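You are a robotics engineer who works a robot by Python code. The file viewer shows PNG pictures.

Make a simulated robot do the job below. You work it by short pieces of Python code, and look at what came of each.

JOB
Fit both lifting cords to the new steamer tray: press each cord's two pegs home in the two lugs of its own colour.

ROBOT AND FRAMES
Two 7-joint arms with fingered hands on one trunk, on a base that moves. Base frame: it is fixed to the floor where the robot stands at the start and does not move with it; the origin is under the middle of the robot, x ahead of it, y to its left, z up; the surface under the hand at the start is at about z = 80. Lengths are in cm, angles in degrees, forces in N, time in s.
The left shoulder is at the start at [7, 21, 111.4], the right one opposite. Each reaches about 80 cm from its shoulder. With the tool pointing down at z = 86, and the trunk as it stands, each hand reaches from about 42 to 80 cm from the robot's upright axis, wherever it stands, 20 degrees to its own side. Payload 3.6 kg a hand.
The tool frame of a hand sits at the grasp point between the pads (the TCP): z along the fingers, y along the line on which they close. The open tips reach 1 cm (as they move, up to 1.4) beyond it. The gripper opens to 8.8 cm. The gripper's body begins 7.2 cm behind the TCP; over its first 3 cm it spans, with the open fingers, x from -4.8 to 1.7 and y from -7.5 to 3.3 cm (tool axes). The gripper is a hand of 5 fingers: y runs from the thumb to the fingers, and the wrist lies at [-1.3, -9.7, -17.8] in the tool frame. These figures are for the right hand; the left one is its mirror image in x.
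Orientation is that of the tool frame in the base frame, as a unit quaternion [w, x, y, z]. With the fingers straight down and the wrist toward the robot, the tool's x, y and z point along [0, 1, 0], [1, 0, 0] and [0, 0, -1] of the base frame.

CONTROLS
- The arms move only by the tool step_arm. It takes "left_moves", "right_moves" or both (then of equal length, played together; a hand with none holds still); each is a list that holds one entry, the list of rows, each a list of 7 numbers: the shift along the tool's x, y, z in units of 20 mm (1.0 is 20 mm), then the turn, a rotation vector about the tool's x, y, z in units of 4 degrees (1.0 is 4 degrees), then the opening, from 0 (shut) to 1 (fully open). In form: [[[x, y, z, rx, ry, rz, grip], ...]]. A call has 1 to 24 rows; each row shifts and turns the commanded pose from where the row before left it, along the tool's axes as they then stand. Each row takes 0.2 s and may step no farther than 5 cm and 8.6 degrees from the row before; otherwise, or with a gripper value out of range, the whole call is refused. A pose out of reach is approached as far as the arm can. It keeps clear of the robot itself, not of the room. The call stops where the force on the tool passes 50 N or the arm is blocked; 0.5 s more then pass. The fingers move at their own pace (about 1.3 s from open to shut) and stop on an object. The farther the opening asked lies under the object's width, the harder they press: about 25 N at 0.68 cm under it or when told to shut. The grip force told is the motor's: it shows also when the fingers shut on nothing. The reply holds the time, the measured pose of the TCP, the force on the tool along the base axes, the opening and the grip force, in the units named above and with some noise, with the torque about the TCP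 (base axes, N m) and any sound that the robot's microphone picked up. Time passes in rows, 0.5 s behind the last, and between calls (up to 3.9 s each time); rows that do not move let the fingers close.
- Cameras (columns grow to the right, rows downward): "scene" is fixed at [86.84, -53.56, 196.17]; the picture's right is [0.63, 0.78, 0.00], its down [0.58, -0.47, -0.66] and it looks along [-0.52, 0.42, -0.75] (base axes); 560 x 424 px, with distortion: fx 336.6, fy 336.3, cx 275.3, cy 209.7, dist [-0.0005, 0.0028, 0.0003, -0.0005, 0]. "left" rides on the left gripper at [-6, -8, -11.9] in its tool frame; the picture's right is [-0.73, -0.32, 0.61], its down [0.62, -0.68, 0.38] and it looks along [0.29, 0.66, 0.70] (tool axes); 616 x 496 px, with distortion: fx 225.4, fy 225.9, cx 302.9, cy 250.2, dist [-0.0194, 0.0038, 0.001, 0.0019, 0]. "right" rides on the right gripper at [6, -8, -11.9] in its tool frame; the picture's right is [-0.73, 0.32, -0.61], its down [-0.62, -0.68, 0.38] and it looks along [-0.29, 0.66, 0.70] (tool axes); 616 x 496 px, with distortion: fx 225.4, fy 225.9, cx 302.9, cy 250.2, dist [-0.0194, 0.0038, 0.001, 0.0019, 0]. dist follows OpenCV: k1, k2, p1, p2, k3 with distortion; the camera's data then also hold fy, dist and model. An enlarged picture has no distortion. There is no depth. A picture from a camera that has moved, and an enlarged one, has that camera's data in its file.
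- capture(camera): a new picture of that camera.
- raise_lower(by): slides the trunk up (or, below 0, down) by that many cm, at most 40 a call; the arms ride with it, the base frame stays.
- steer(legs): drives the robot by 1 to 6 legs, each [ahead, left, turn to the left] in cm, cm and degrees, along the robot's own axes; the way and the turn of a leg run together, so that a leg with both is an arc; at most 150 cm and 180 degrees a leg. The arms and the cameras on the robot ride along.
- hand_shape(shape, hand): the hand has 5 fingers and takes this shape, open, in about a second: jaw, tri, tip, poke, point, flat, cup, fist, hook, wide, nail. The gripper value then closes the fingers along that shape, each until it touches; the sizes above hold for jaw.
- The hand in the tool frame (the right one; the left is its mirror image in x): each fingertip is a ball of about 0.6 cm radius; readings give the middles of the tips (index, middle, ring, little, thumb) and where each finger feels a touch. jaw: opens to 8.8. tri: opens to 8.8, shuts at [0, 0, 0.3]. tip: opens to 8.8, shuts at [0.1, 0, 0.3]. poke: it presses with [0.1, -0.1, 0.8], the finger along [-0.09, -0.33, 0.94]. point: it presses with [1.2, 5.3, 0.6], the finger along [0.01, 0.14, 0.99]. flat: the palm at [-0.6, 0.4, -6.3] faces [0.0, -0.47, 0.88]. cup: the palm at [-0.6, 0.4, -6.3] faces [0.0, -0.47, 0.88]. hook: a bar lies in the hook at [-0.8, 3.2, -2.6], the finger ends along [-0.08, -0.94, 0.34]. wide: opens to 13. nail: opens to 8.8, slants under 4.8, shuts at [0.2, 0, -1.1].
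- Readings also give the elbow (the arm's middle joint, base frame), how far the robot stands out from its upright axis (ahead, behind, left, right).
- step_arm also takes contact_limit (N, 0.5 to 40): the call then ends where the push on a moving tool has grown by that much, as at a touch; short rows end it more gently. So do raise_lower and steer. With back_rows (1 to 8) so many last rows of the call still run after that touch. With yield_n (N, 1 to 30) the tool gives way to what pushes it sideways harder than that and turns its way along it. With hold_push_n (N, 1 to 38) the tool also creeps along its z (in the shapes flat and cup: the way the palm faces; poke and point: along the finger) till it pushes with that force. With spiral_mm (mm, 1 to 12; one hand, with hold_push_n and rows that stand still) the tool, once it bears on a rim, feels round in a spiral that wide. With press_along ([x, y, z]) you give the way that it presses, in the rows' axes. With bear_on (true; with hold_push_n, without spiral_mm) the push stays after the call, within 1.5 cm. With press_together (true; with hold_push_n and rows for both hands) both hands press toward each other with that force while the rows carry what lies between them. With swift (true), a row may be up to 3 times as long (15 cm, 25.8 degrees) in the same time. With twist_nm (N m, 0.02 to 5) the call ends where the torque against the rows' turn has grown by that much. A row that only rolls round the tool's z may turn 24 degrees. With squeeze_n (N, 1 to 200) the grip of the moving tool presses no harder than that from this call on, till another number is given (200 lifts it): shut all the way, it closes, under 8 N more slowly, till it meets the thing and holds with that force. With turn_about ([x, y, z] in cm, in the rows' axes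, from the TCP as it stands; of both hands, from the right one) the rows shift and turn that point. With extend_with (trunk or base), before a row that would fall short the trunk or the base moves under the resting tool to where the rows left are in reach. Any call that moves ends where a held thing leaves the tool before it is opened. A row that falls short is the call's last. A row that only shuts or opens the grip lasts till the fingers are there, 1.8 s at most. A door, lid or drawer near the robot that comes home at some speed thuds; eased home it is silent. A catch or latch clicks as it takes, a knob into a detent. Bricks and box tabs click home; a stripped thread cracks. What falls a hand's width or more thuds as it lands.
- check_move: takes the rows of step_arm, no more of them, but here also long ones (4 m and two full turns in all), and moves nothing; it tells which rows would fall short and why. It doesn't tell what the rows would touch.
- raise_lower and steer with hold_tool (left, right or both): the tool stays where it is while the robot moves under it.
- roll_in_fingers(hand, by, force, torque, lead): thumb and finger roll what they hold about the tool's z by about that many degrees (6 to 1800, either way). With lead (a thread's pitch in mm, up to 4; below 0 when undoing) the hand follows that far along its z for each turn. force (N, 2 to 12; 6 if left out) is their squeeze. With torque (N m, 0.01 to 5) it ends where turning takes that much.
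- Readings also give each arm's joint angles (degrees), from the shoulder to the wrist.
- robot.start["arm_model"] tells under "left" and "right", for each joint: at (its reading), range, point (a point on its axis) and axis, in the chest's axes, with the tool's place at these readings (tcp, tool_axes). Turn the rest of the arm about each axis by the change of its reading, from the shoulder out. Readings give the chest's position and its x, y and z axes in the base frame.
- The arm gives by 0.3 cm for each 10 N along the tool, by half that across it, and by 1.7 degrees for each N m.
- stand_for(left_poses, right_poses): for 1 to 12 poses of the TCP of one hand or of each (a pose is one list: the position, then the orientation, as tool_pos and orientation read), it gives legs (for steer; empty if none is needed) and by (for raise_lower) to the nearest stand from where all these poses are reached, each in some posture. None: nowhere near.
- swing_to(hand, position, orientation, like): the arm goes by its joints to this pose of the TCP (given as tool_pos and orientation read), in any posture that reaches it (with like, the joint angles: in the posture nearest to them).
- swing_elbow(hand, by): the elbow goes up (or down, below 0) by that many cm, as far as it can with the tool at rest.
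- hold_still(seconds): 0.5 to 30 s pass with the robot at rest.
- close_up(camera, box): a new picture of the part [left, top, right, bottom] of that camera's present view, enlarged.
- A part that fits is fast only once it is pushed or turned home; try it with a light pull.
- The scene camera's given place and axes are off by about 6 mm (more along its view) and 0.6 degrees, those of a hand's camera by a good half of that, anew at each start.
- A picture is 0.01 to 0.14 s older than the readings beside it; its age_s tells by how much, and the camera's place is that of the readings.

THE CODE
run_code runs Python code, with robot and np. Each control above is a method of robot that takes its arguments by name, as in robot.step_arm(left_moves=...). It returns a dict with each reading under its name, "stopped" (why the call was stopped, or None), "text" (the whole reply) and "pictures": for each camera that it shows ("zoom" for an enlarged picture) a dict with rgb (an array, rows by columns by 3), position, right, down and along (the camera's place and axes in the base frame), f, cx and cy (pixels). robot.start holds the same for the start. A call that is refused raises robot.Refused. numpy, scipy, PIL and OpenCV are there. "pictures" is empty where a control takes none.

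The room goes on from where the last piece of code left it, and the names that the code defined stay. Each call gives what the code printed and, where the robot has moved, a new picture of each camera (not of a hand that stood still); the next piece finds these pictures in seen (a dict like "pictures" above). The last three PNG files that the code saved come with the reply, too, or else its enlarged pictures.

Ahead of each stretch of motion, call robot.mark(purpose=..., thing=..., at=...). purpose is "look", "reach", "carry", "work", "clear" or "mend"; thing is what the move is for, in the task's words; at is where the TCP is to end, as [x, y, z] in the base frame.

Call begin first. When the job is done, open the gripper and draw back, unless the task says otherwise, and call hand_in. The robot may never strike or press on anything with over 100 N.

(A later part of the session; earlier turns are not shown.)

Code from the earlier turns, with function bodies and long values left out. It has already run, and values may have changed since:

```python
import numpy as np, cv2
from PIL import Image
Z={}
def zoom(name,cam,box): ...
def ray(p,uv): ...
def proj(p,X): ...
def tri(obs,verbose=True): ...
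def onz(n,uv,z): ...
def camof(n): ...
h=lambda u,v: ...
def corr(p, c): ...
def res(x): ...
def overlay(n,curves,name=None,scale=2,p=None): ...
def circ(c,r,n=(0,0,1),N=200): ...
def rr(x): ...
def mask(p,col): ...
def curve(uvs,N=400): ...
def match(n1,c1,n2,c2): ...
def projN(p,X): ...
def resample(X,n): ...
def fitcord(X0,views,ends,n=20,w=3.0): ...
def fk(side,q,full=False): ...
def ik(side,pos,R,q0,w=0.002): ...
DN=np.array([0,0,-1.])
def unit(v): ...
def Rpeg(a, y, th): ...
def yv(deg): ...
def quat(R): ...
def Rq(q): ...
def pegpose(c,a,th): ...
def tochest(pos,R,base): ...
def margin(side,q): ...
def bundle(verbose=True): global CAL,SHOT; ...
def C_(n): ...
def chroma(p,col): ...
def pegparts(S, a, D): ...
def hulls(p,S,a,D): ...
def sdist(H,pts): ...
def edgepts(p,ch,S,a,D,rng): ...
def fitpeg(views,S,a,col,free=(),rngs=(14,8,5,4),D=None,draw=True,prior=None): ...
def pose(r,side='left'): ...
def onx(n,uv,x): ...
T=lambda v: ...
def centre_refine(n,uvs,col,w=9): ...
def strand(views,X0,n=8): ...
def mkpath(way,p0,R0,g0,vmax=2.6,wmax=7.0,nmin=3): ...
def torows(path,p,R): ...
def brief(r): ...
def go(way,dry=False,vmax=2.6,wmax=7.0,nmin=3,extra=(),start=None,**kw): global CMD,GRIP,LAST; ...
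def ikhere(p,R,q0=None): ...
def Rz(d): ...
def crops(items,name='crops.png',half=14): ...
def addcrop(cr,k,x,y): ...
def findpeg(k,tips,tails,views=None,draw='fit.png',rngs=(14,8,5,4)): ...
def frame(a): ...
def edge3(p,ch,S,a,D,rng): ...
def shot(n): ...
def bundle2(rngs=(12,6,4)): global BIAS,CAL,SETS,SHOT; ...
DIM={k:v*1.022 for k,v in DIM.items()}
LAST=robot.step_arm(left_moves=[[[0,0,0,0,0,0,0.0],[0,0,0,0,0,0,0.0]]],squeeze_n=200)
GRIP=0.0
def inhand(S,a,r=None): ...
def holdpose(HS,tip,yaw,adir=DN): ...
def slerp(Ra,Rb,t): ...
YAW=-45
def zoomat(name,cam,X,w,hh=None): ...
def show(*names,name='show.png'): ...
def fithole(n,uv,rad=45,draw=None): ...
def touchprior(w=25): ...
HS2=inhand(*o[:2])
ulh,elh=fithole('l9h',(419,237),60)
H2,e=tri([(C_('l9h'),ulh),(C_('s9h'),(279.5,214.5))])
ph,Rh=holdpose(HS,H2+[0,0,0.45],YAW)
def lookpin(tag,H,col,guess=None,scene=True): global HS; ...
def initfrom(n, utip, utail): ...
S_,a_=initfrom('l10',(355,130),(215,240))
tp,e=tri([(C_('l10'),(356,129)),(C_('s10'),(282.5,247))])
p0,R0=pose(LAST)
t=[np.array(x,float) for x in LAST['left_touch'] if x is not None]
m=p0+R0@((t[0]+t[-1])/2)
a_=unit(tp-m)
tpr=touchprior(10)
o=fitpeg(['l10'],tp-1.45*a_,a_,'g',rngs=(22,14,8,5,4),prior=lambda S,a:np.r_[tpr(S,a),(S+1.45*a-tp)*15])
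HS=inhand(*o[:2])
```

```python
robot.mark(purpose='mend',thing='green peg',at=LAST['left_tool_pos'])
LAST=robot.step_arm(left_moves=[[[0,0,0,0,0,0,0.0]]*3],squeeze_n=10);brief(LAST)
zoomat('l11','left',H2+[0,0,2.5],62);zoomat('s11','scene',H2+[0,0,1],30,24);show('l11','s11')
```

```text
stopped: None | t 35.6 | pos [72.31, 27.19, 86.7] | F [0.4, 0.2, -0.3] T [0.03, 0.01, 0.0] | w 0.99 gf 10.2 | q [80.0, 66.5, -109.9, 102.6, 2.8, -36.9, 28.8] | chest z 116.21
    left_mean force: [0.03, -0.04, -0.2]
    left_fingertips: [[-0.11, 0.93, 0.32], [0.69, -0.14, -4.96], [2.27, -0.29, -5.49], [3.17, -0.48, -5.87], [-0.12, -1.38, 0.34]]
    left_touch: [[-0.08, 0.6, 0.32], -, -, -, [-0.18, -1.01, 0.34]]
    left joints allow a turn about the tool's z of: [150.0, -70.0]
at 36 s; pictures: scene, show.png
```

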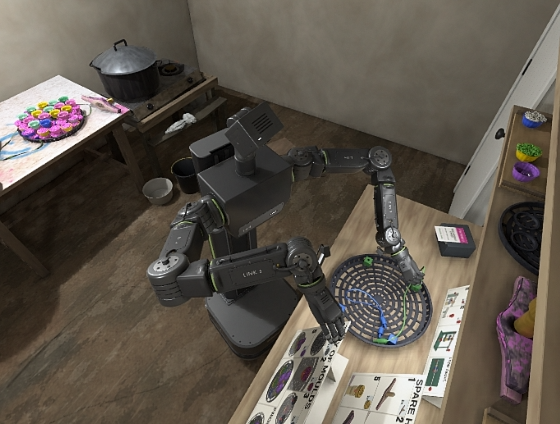

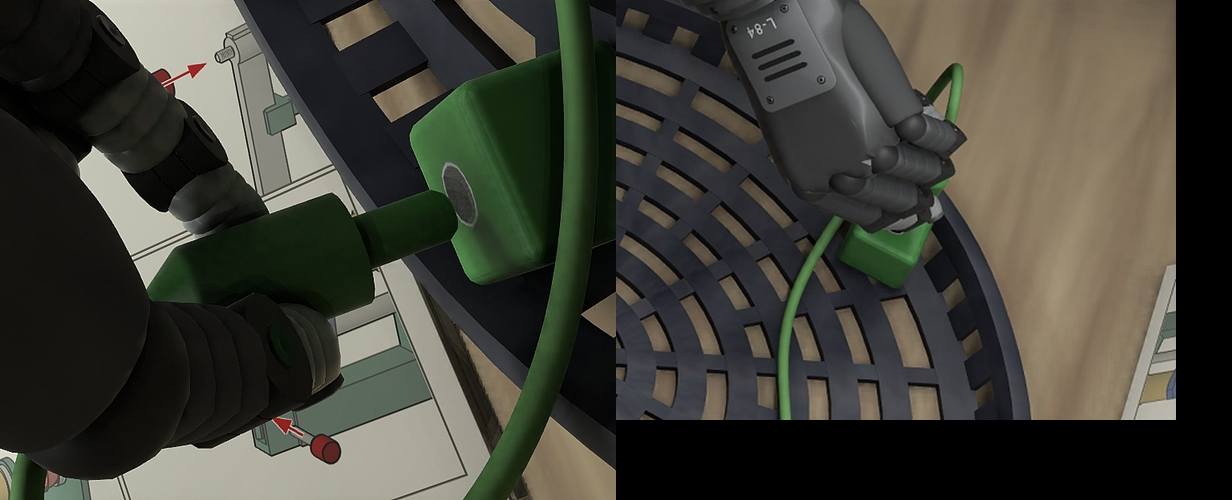

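```python
HS=HS2
tip,ad=lookpin('11',H2,'g')
```

```text
in hand: S [-1.41 -0.16  1.15] a [-0.836  0.003  0.549] theta 56.7 pinch behind shoulder 1.53 off axis [ 0.01 -0.06  0.02]
tip [72.1  27.4  83.33] dir [-0.066 -0.013 -0.998] ([58], 0.4056773234064792) tip-hole [-0.33  0.02  0.43]
l11 hole [419.  206.4] [24.  65.7] 59
hole ray misses H by [ 0.04 -0.08  0.04]
at 36 s; pictures: fit.png, show.png
```

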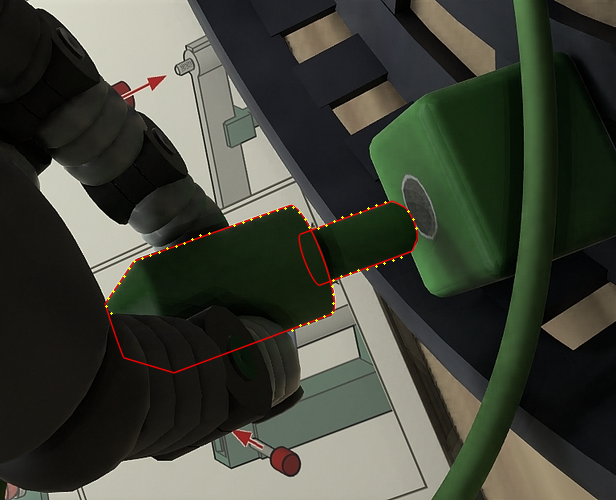

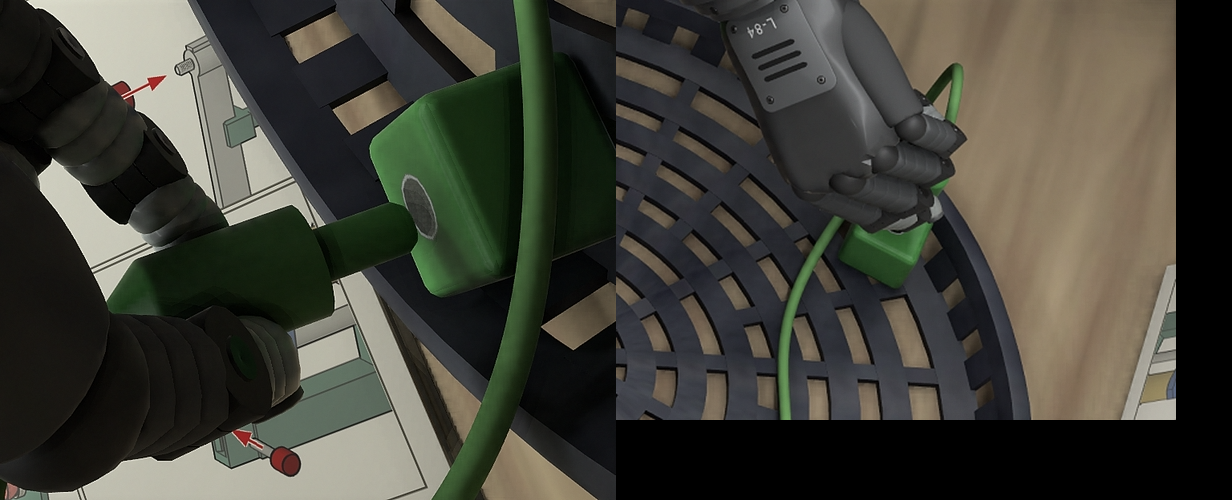

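```python
H2=H2+[0.03,-0.06,0.03]
pa,Ra=holdpose(HS,H2+[0,0,0.25],YAW,unit([-0.02,0,-1]))
pb=pa-[0,0,0.25+1.6]
robot.mark(purpose='work',thing='green peg',at=pb.round(1).tolist())
p0,R0=pose(LAST)
path=[((p0+pa)/2,slerp(R0,Ra,0.5),0),(pa,Ra,0),(pa,Ra,0)]+[(pa+(pb-pa)*t,Ra,0) for t in np.linspace(0,1,9)[1:]]
LAST=robot.step_arm(left_moves=[torows(path,p0,R0).tolist()],contact_limit=5);brief(LAST);print(pa,pb)
tip,ad=lookpin('12',H2,'g')
```

```text
stopped: stopped in row 10 (left hand): the force on the tool changed by as much as was asked; the commanded pose now lies on the row's line, as far along as the tool got | t 38.3 | pos [72.39, 26.99, 85.62] | F [-0.2, -0.6, 2.7] T [-0.02, 0.01, -0.02] | w 0.93 gf 9.7 | q [75.1, 65.7, -107.4, 101.6, -5.9, -38.2, 34.6] | chest z 116.21
    left_fingertips: [[0.05, 1.11, 0.39], [0.69, -0.14, -4.96], [2.27, -0.29, -5.49], [3.17, -0.48, -5.87], [0.01, -1.38, 0.21]]
    left_touch: [[0.03, 0.8, 0.41], -, -, -, [-0.02, -0.93, 0.26]]
    left joints allow a turn about the tool's z of: [150.0, -180.0]
    stopped in row 10 (left hand): the force on the tool changed by as much as was asked; the commanded pose now lies on the row's line, as far along as the tool got
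[72.51042973 27.07036762 86.55212221] [72.51042973 27.07036762 84.70212221]
in hand: S [-1.22 -0.25  1.16] a [-0.859 -0.071  0.506] theta 59.5 pinch behind shoulder 1.52 off axis [-0.05  0.01 -0.09]
tip [72.23 27.41 82.41] dir [-0.103  0.02  -0.994] ([46], 0.5157971367081728) tip-hole [-0.22  0.09 -0.52]
l12 hole [431.3 220.7] [32.7 71.2] 8
hole ray misses H by [-0.04  0.18  0.03]
at 38 s; pictures: scene, left, fit.png, show.png
```

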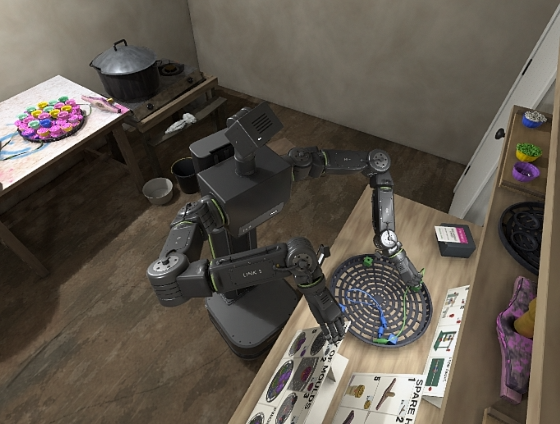

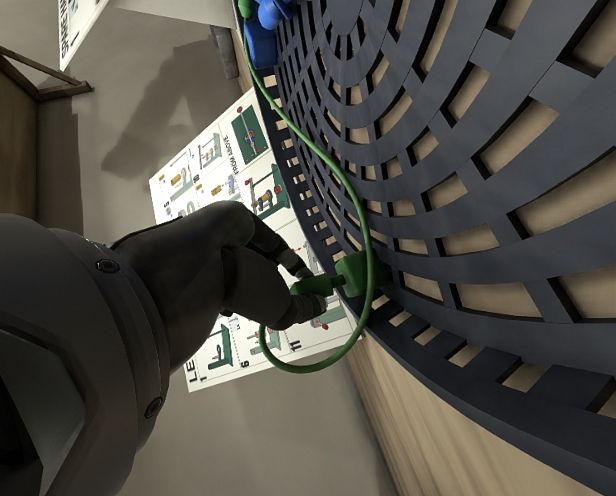

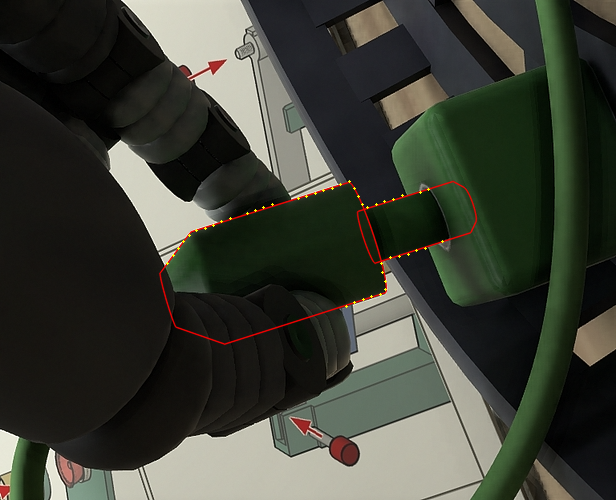

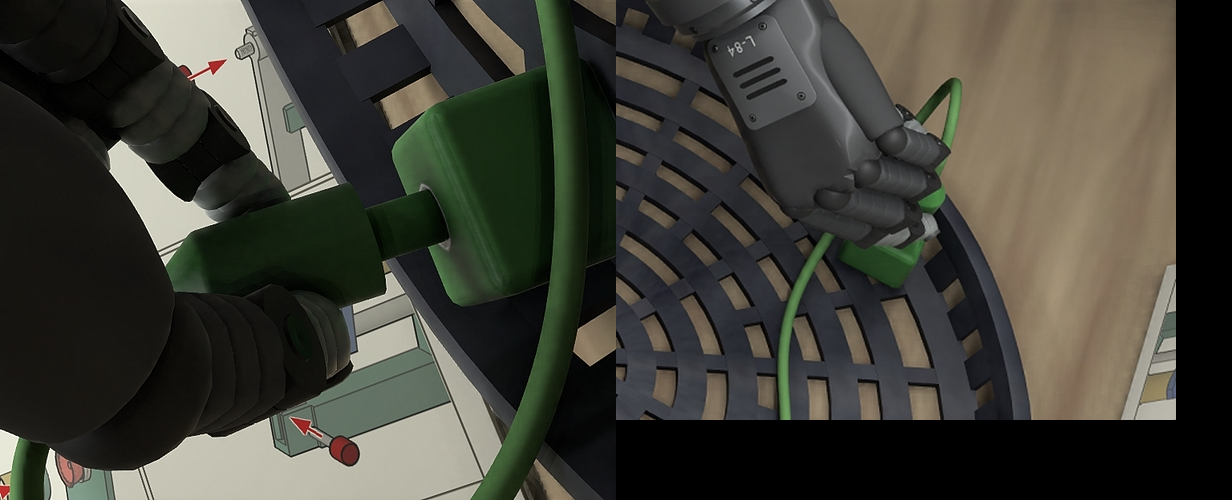

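```python
def press(d,limit,sq=None,step=0.16,lat=(0,0),wait=1):
    global LAST
    p0,R0=pose(LAST);n=max(2,int(np.ceil(abs(d)/step)))
    path=[(p0,R0,GRIP)]*wait+[(p0+np.array([lat[0]*min(1,3*t),lat[1]*min(1,3*t),-d*t]),R0,GRIP) for t in np.linspace(0,1,n+1)[1:]]
    kw={'squeeze_n':sq} if sq else {}
    LAST=robot.step_arm(left_moves=[torows(path,p0,R0).tolist()],contact_limit=limit,**kw);brief(LAST)
press(1.7,13,sq=15,lat=(-0.08,0.05))
tip,ad=lookpin('13',H2,'g')
```

```text
stopped: stopped in row 12 (left hand): the force on the tool changed by as much as was asked; the commanded pose now lies on the row's line, as far along as the tool got | t 41.2 | pos [72.32, 27.15, 85.11] | F [0.8, -0.5, 6.4] T [-0.01, -0.02, 0.02] | w 1.05 gf 15.1 | q [73.4, 65.3, -106.5, 100.9, -7.6, -38.3, 35.7] | chest z 116.21
    left_fingertips: [[-0.19, 1.01, 0.33], [0.69, -0.14, -4.96], [2.27, -0.29, -5.49], [3.17, -0.48, -5.87], [-0.13, -1.28, 0.17]]
    left_touch: [[-0.24, 0.76, 0.32], -, -, -, [-0.11, -1.01, 0.22]]
    left joints allow a turn about the tool's z of: [150.0, -180.0]
    stopped in row 12 (left hand): the force on the tool changed by as much as was asked; the commanded pose now lies on the row's line, as far along as the tool got
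in hand: S [-1.42 -0.12  0.97] a [-0.845 -0.037  0.534] theta 57.7 pinch behind shoulder 1.45 off axis [ 0.04 -0.07  0.05]
tip [72.15 27.29 81.82] dir [-0.052  0.017 -0.999] ([35], 0.4774264261034862) tip-hole [-0.3  -0.03 -1.11]
l13 hole [434.8 210.6] [16.1 67.2] 6
hole ray misses H by [-0.02  0.05 -0.02]
at 41 s; pictures: scene, left, fit.png, show.png
```

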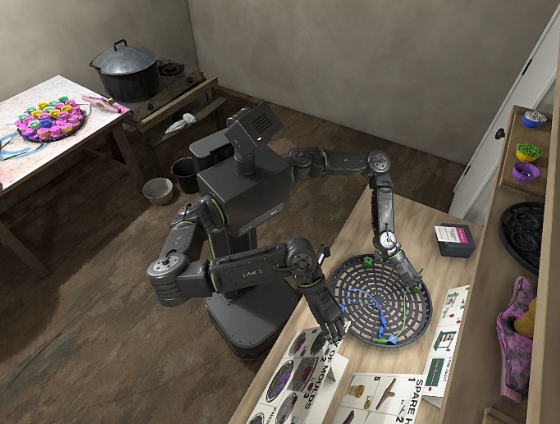

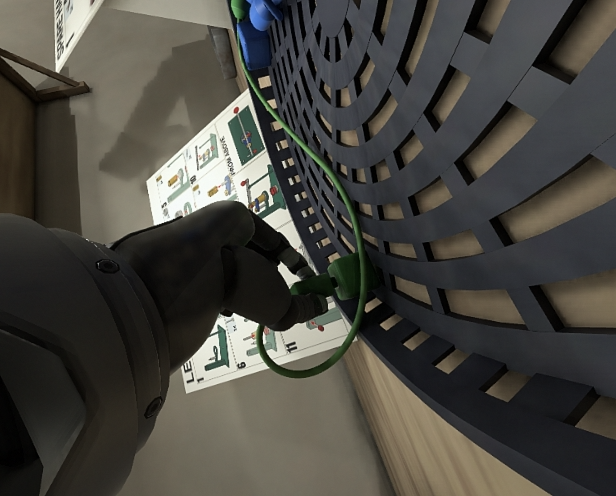

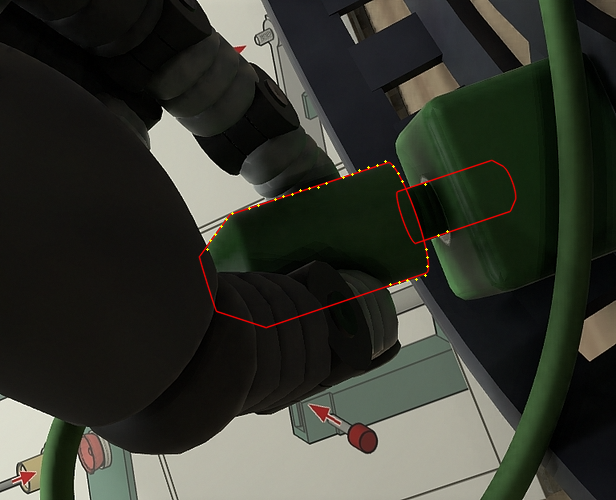

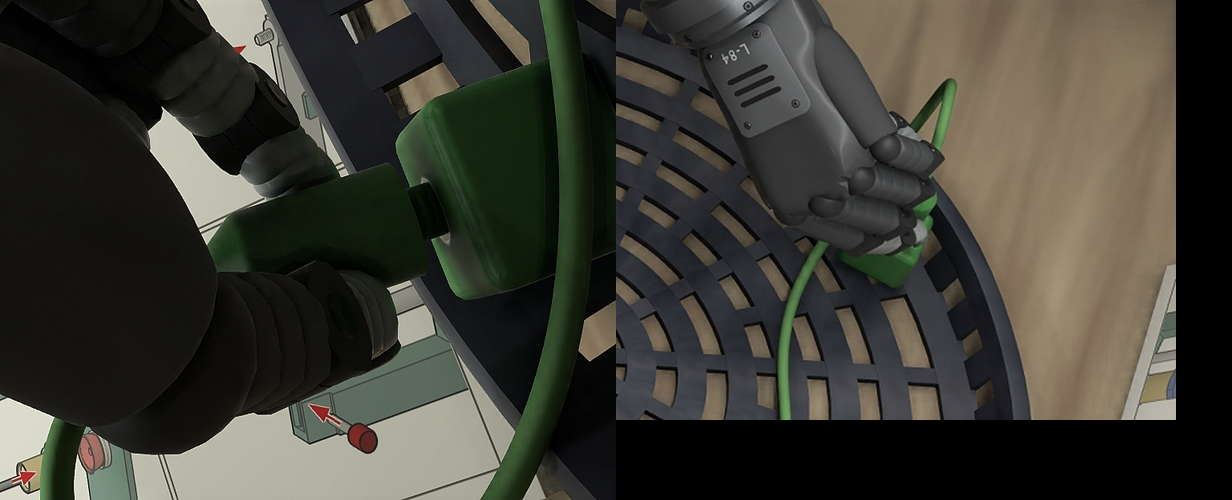

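```python
press(1.5,18,sq=18)
tip,ad=lookpin('14',H2,'g')
```

```text
stopped: None | t 43.7 | pos [72.15, 26.82, 84.15] | F [-1.7, 0.4, 18.8] T [-0.03, -0.09, 0.07] | w 0.9 gf 18.1 | q [71.6, 64.3, -105.9, 99.5, -9.1, -38.3, 37.1] | chest z 116.33
    left_fingertips: [[-0.1, 0.98, 0.3], [0.69, -0.14, -4.96], [2.27, -0.29, -5.49], [3.17, -0.48, -5.87], [0.62, -1.2, 0.18]]
    left_touch: [[-0.03, 0.7, 0.29], -, -, -, [0.69, -0.89, 0.2]]
    left joints allow a turn about the tool's z of: [160.0, -190.0]
in hand: S [-1.02 -0.16  1.16] a [-0.833 -0.027  0.553] theta 56.4 pinch behind shoulder 1.57 off axis [-0.03  0.01 -0.05]
tip [72.26 27.28 81.1 ] dir [-0.029  0.027 -0.999] ([21], 0.39374434149351956) tip-hole [-0.19 -0.05 -1.83]
l14 hole [439.5 206.6] [46.7 74.5] 5
hole ray misses H by [-0.02  0.   -0.08]
at 44 s; pictures: scene, left, fit.png, show.png
```

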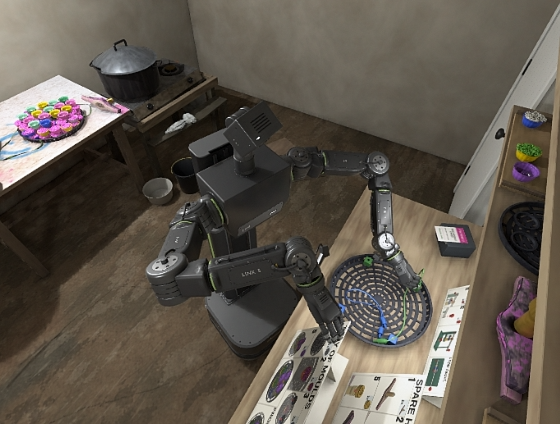

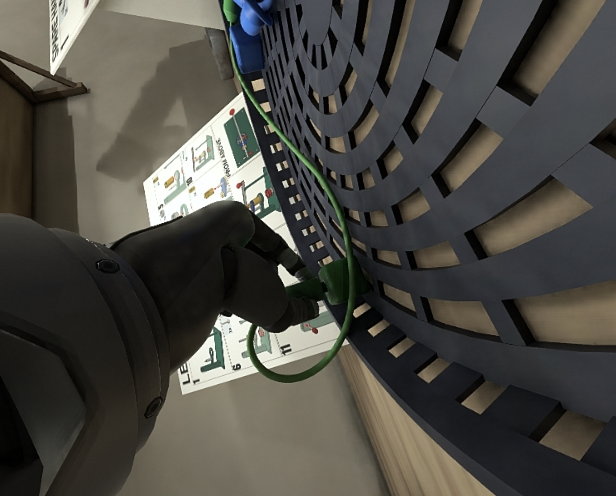

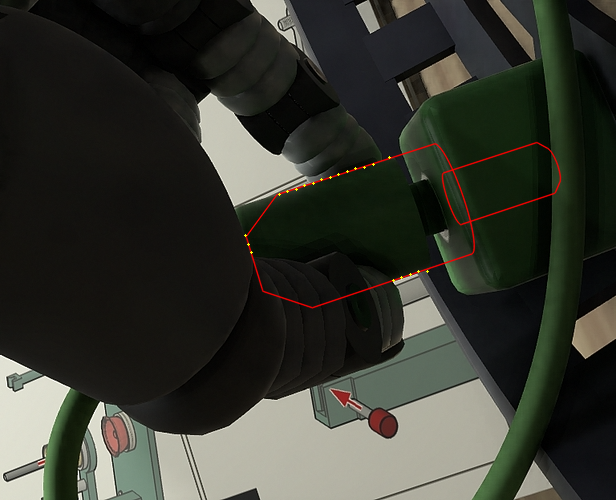

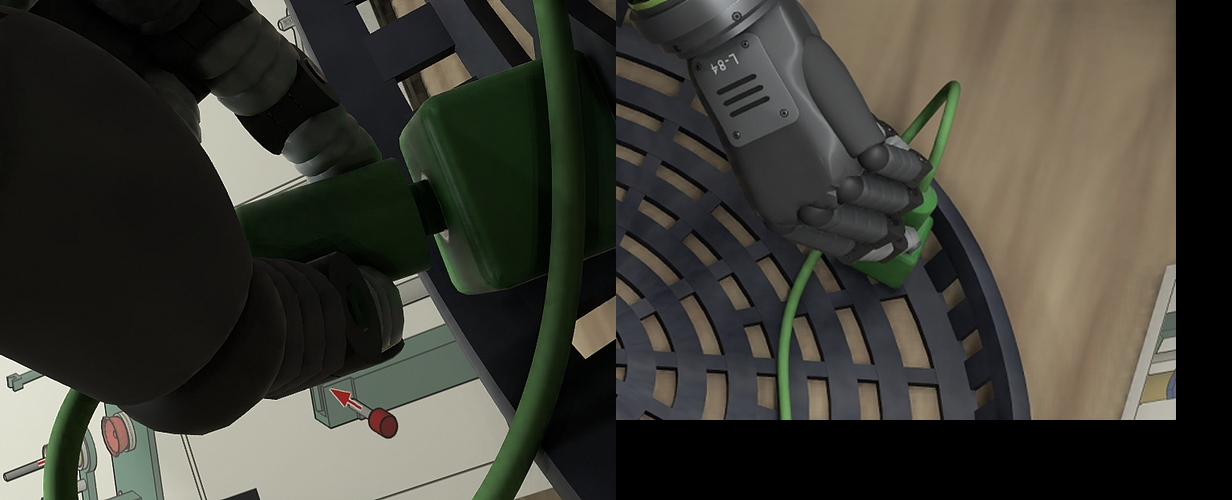

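```python
def bright(n,g=0.5):
    return (255*(Z[n]['rgb']/255.)**g).astype(np.uint8)
zoomat('l14b','left',H2+[0,0,0.8],42)
p=dict(C_('l14b'));p['rgb']=bright('l14b')
cv=[(circ(H2+[-0.1,0,0],0.53),(255,0,0))]+[(circ(H2+[-0.1,0,z],0.83),c) for z,c in((0.4,(255,255,0)),(2.8,(0,255,255)))]
overlay('l14b',cv,p=p)
Image.fromarray(np.hstack([bright('l12'),bright('l13'),bright('l14')])).save('show.png')
print(LAST['text'])
```

```text
clock: 43.7
left_tool_pos: [72.15, 26.82, 84.15]
left_orientation: [-0.186, 0.815, 0.335, 0.434]
left_ft_force: [-1.7, 0.4, 18.8]
left_ft_torque: [-0.03, -0.09, 0.07]
left_gripper_width: 0.9
left_finger_force: 18.1
left_shape: tip
left_fingertips: [[-0.1, 0.98, 0.3], [0.69, -0.14, -4.96], [2.27, -0.29, -5.49], [3.17, -0.48, -5.87], [0.62, -1.2, 0.18]]
left_touch: [[-0.03, 0.7, 0.29], -, -, -, [0.69, -0.89, 0.2]]
left_joint angles: [71.6, 64.3, -105.9, 99.5, -9.1, -38.3, 37.1]
left_elbow: [34.67, 37.83, 110.59]
right_tool_pos: [68.32, -22.45, 117.45]
right_orientation: [0.001, 0.708, 0.706, -0.001]
right_ft_force: [-0.6, 0.7, 0.1]
right_ft_torque: [-0.04, -0.05, 0.0]
right_gripper_width: 8.76
right_finger_force: 0.0
right_shape: jaw
right_fingertips: [[0.5, 4.92, 0.24], [-0.92, 5.0, 0.34], [-2.27, 4.95, -0.02], [-3.62, 4.84, -1.6], [-0.02, -5.01, 0.06]]
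right_joint angles: [120.7, 37.5, -96.0, 97.8, 83.6, -81.0, 61.1]
right_elbow: [42.56, -47.44, 129.47]
left joints allow a turn about the tool's z of: [160.0, -190.0]
trunk travel left (down, up): [-69.8, 24.2]
robot x, y, heading: [13.0, -9.87, 0.1]
stands out: [61.7, 26.7, 54.3, 44.2]
chest position: [12.92, -9.87, 116.33]
chest axes: [[1.0, 0.0003, 0.0001], [-0.0003, 1.0, 0.0008], [-0.0001, -0.0008, 1.0]]
at 44 s; pictures: ov_l14b.png, show.png
```

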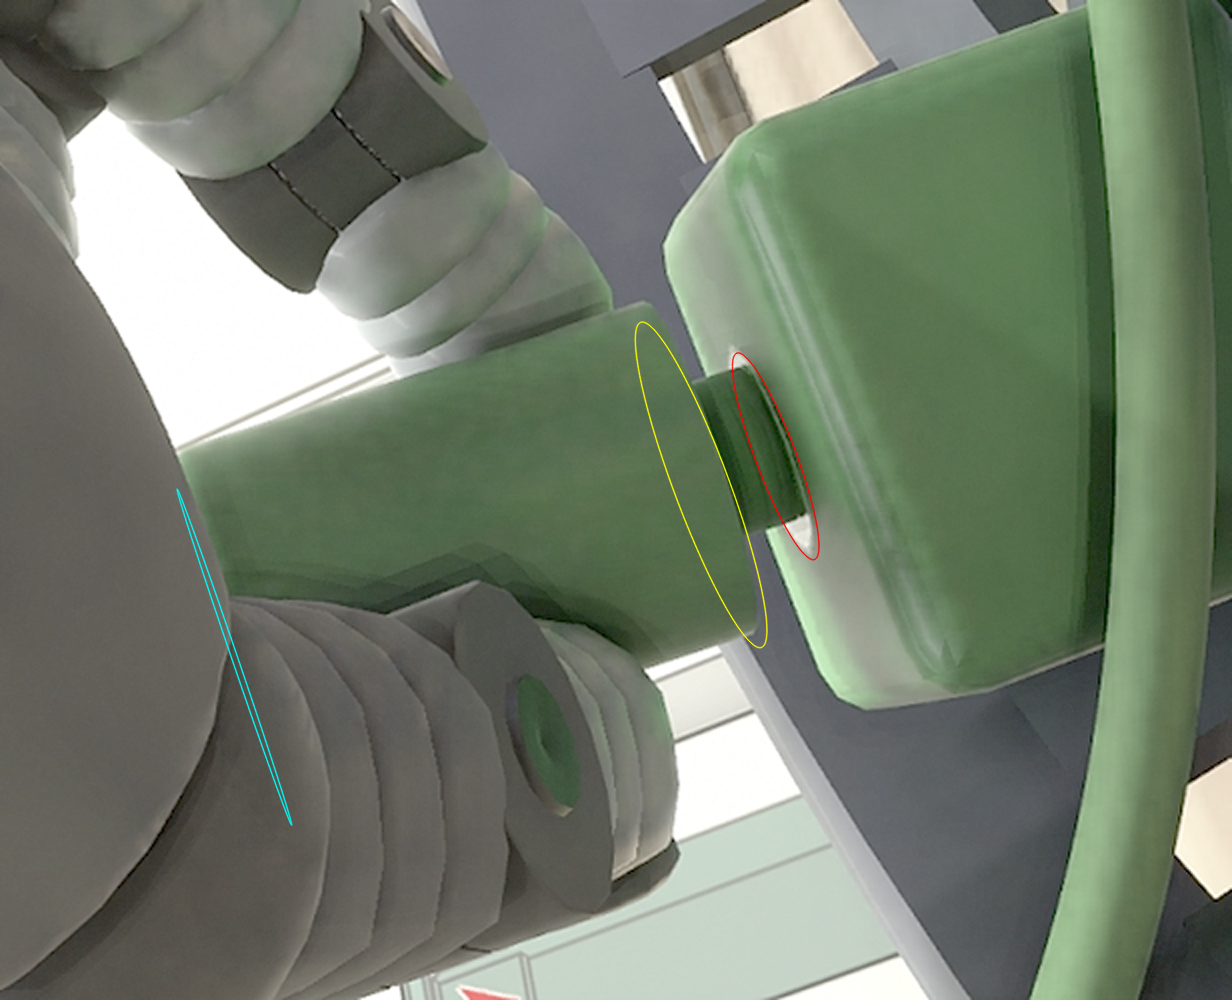

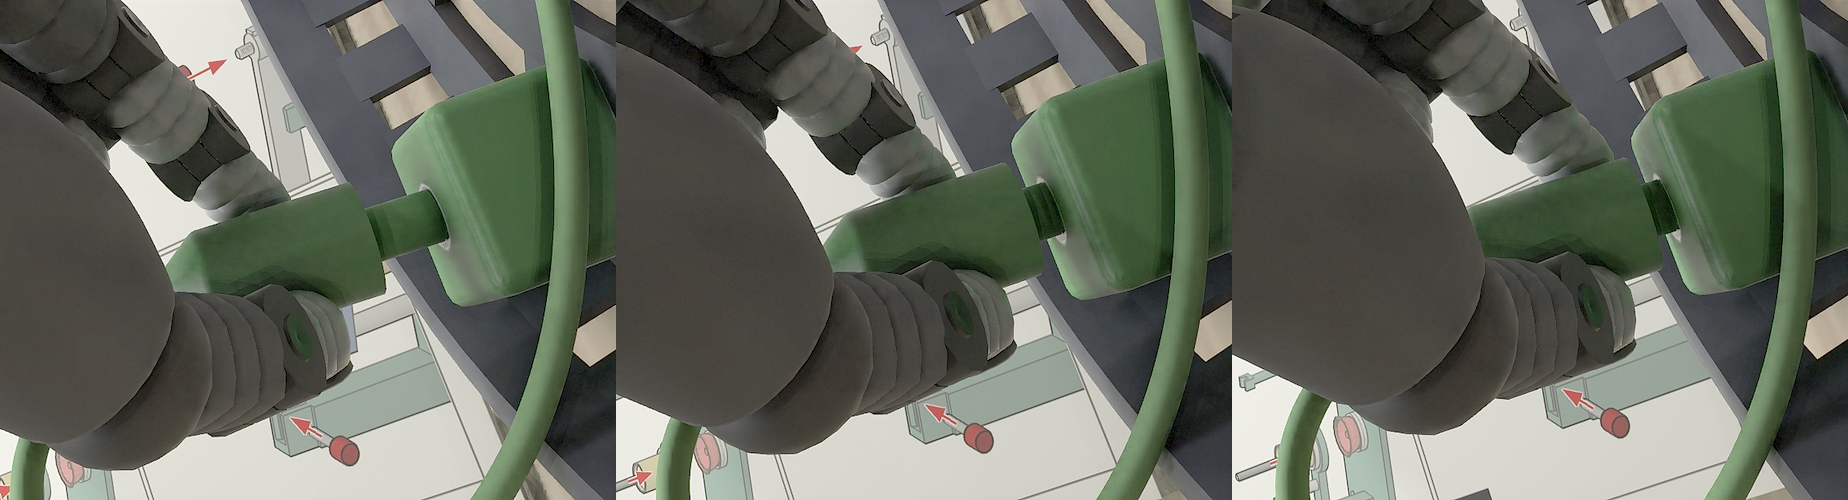

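```python
AX=np.array([72.38,27.31,82.95])
TIPC=np.array([-0.03,-0.08,0.33])
def toppose(AX,z,yaw,th):
    R=Rpeg(DN,yv(yaw),th);return np.array([AX[0],AX[1],z])-R@TIPC,R
pt,Rt=toppose(AX,87.25,YAW,22);print(ikhere(pt,Rt))
robot.mark(purpose='work',thing='green peg',at=pt.round(1).tolist())
p0,R0=pose(LAST)
pu,Ru=toppose(AX,84.55,YAW,56)
path=[(p0+[0.05,0.1,0.0]+[0,0,0.5],R0,0),(p0+[0.05,0.1,0.6],R0,0.24)]
# rows start from the commanded pose, which lies about 0.55 under the measured one
rows=torows(path,p0,R0);rows=np.vstack([rows,[0,0,0,0,0,0,0.24]])
LAST=robot.step_arm(left_moves=[rows.tolist()]);GRIP=0.24;brief(LAST)
r=go([(*toppose(AX,86.2,YAW,45),0.24),(pt,Rt,0.2)],vmax=1.2,wmax=6,extra=(0.035,))
zoomat('l15','left',AX+[0,0,2.5],62);zoomat('s15','scene',AX+[0,0,2],30,24)
Image.fromarray(np.hstack([bright('l15',0.7),np.pad(Z['s15']['rgb'],((0,80),(0,0),(0,0)))])).save('show.png')
```

```text
(array([ 73.,  65., -88.,  86.,  80., -34., -29.]), np.float64(0.01), np.float64(47.0))
stopped: None | t 45.6 | pos [72.26, 27.13, 84.02] | F [0.0, 0.3, 0.4] T [-0.01, 0.01, 0.01] | w 2.04 gf 0.1 | q [72.1, 64.7, -106.1, 99.8, -8.1, -37.8, 36.2] | chest z 116.31
    left_fingertips: [[-0.02, 1.71, 0.26], [0.66, -0.23, -3.99], [2.18, -0.63, -4.66], [2.99, -0.72, -5.19], [0.0, -1.74, 0.32]]
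    left joints allow a turn about the tool's z of: [160.0, -190.0]
stopped: None | t 48.8 | pos [72.39, 27.33, 87.54] | F [-0.1, 0.4, 0.1] T [-0.03, -0.03, 0.02] | w 0.4 gf 3.8 | q [98.4, 63.7, -123.4, 88.5, 87.2, -21.8, -23.9] | chest z 116.28
    left_fingertips: [[-0.21, 0.5, 0.27], [0.74, -0.29, -4.15], [2.11, -0.55, -4.92], [3.13, -0.65, -5.28], [-0.01, -0.87, 0.18]]
    left joints allow a turn about the tool's z of: [0.0, 0.0]
err [ 0.02  0.14 -0.03] [-0.1 -0.4 -0.1]
at 49 s; pictures: scene, left, show.png
```

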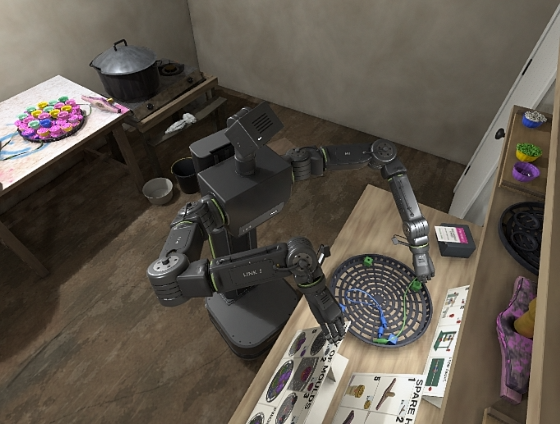

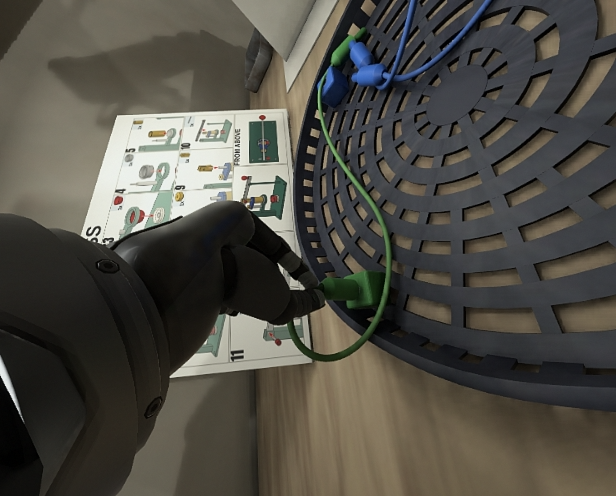

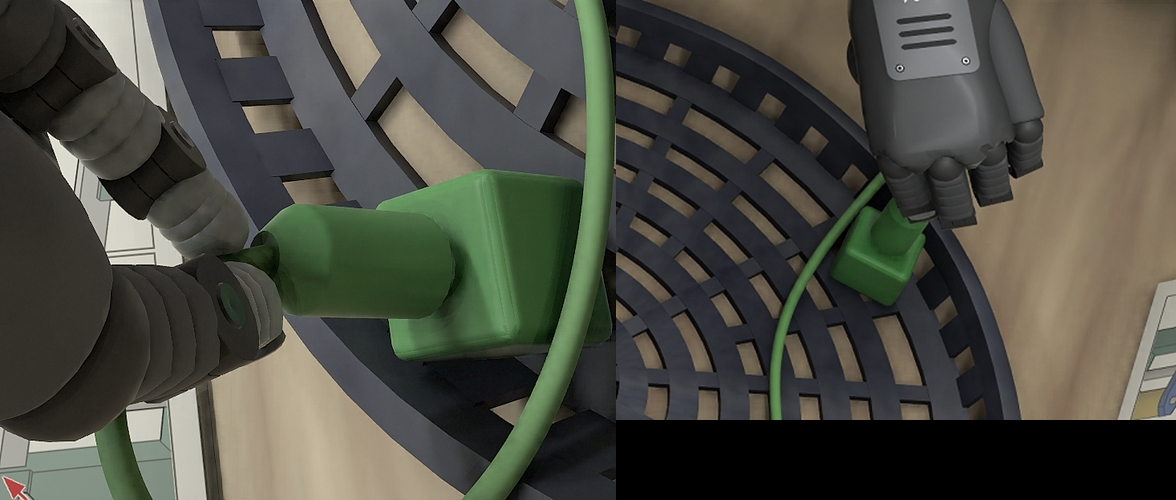

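```python
o=fitpeg(['l15'],AX+[0,0,0.4],DN,'g',rngs=(18,12,8,5),prior=lambda S,a:np.r_[a[:2]*150,(S[2]-83.37)*30]);print(o[:2],o[3:])
p0,R0=pose(LAST);T_=[p0+R0@np.array(t) for t in LAST['left_fingertips'][::4]];print(np.round(T_,2),np.mean(T_,0).round(2))
cv=[(circ(o[0]+[0,0,3.0],0.4),(255,255,0)),(circ(o[0]+[0,0,2.4],0.83),(255,255,0)),(circ(o[0],0.83),(255,255,0))]+[([t],(255,0,0)) for t in T_]
overlay('l15',cv);overlay('s15',cv)
```

```text
(array([72.09634519, 27.37719374, 83.51850896]), array([ 1.43608512e-03,  4.68583441e-04, -9.99998859e-01])) ([29], 0.48921490162692627)
[[72.68 26.91 87.21]
 [71.82 27.99 87.36]] [72.25 27.45 87.29]
at 49 s; pictures: fit.png, ov_l15.png, ov_s15.png
```

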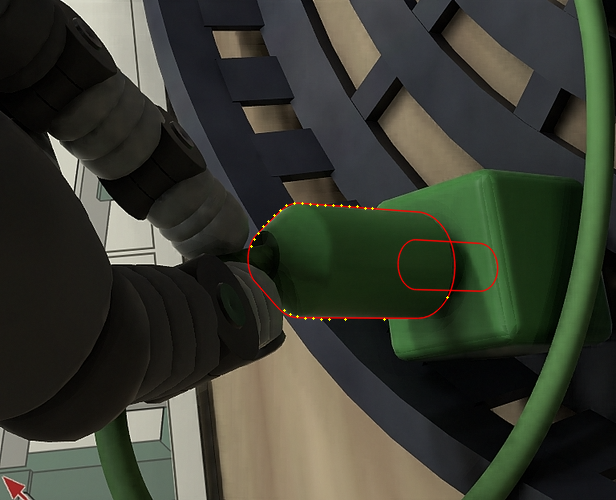

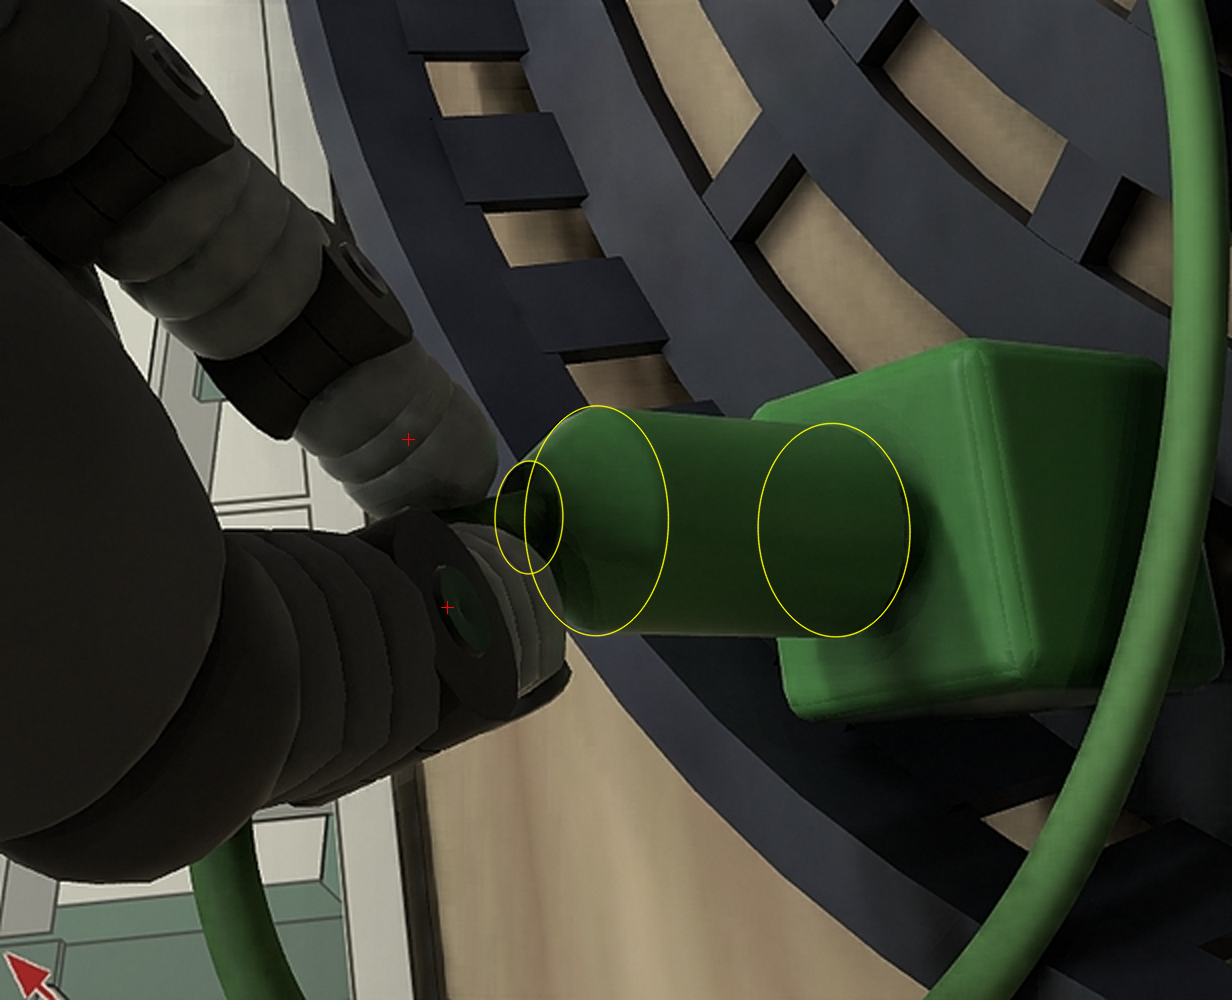

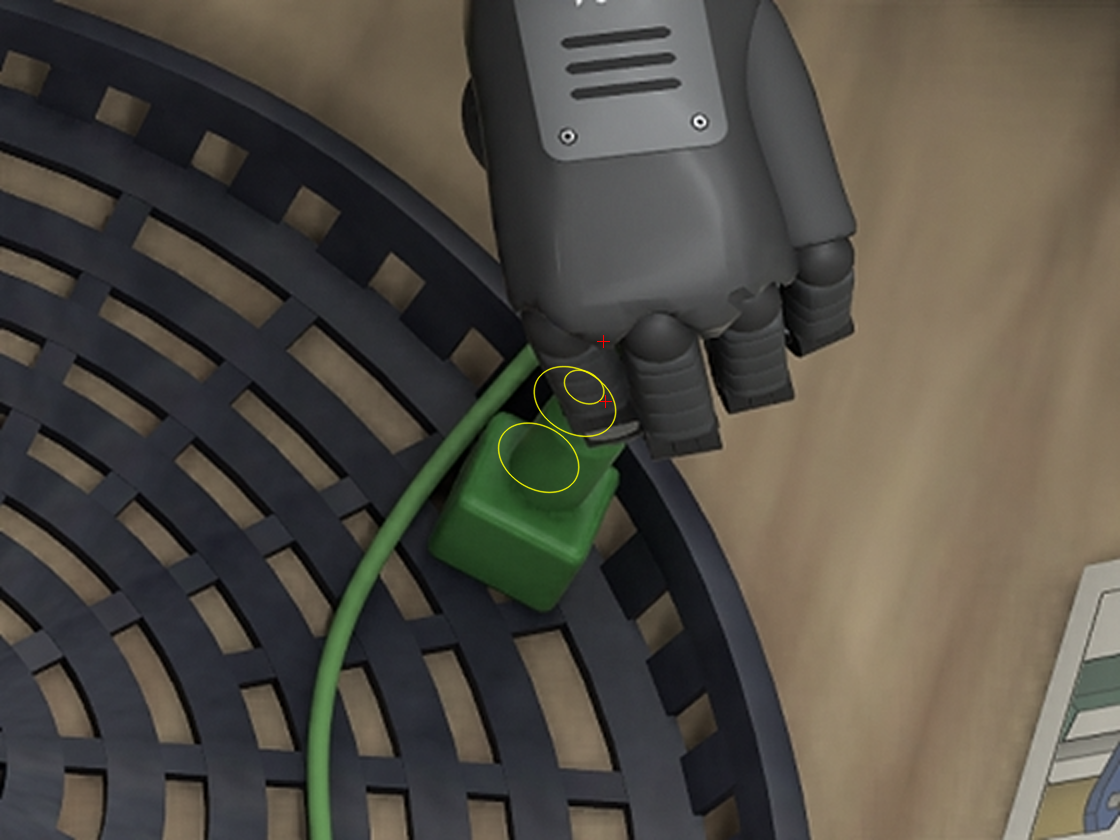

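```python
GRIP=0.035
press(2.2,30,lat=(0.12,-0.11),step=0.14,wait=0)
zoomat('l16','left',AX+[0,0,2.5],62);zoomat('s16','scene',AX+[0,0,2],30,24)
Image.fromarray(np.hstack([bright('l16',0.7),np.pad(Z['s16']['rgb'],((0,80),(0,0),(0,0)))])).save('show.png')
```

```text
stopped: None | t 52.3 | pos [72.59, 27.0, 86.25] | F [-1.6, -0.3, 16.5] T [0.03, 0.0, -0.04] | w 0.0 gf 0.2 | q [95.8, 62.1, -123.0, 86.5, 86.6, -19.5, -23.5] | chest z 116.16
    left_fingertips: [[-0.12, 0.74, 0.44], [0.68, -0.24, -4.14], [2.13, -0.62, -4.69], [3.07, -0.68, -5.3], [0.47, -1.18, 0.36]]
    left_touch: [[-0.1, 0.44, 0.6], -, -, -, [0.14, -0.9, 0.44]]
    left joints allow a turn about the tool's z of: [0.0, 0.0]
at 52 s; pictures: scene, left, show.png
```

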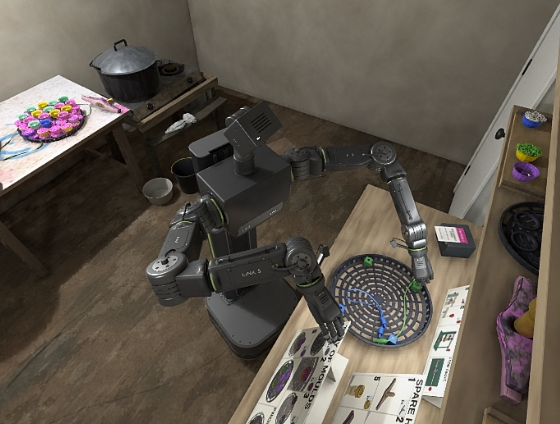

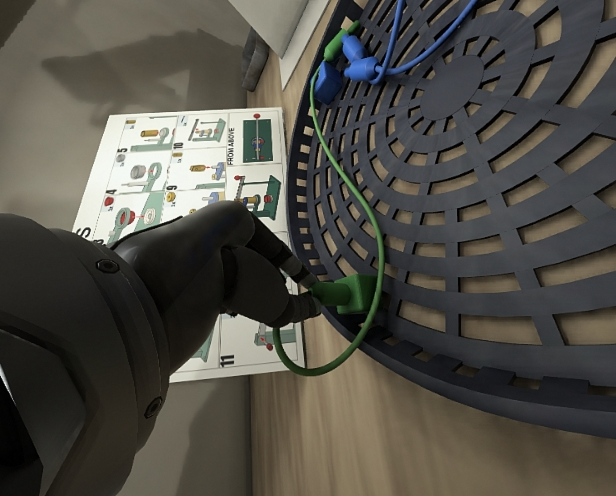

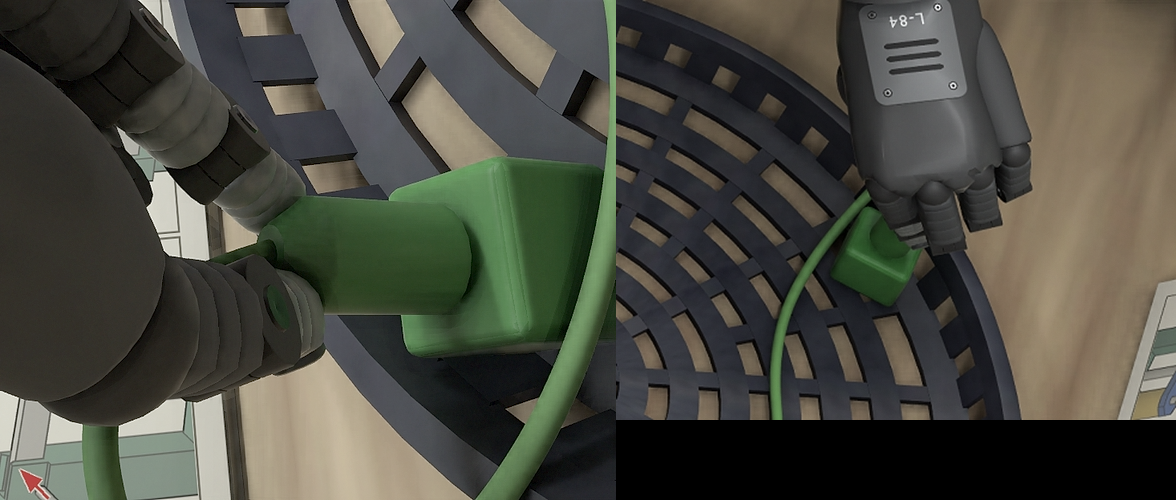

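```python
def big(n,box,s=4,g=0.6,name=None):
    im=Image.fromarray(bright(n,g)).crop(box).resize(((box[2]-box[0])*s,(box[3]-box[1])*s),Image.BICUBIC);return np.array(im)
Image.fromarray(np.hstack([big('l15',(360,140,560,380)),big('l16',(360,140,560,380))])).save('show.png')
for n in('l15','l16'): print(Z[n]['f'],Z[n]['cx'],Z[n]['cy'],C_(n)['position'])
```

```text
1116.1 173.8 70.2 [59.18069292 26.1784862  96.42054324]
1116.1 233.4 40.5 [59.27873088 25.77901344 95.10631689]
at 52 s; pictures: show.png
```

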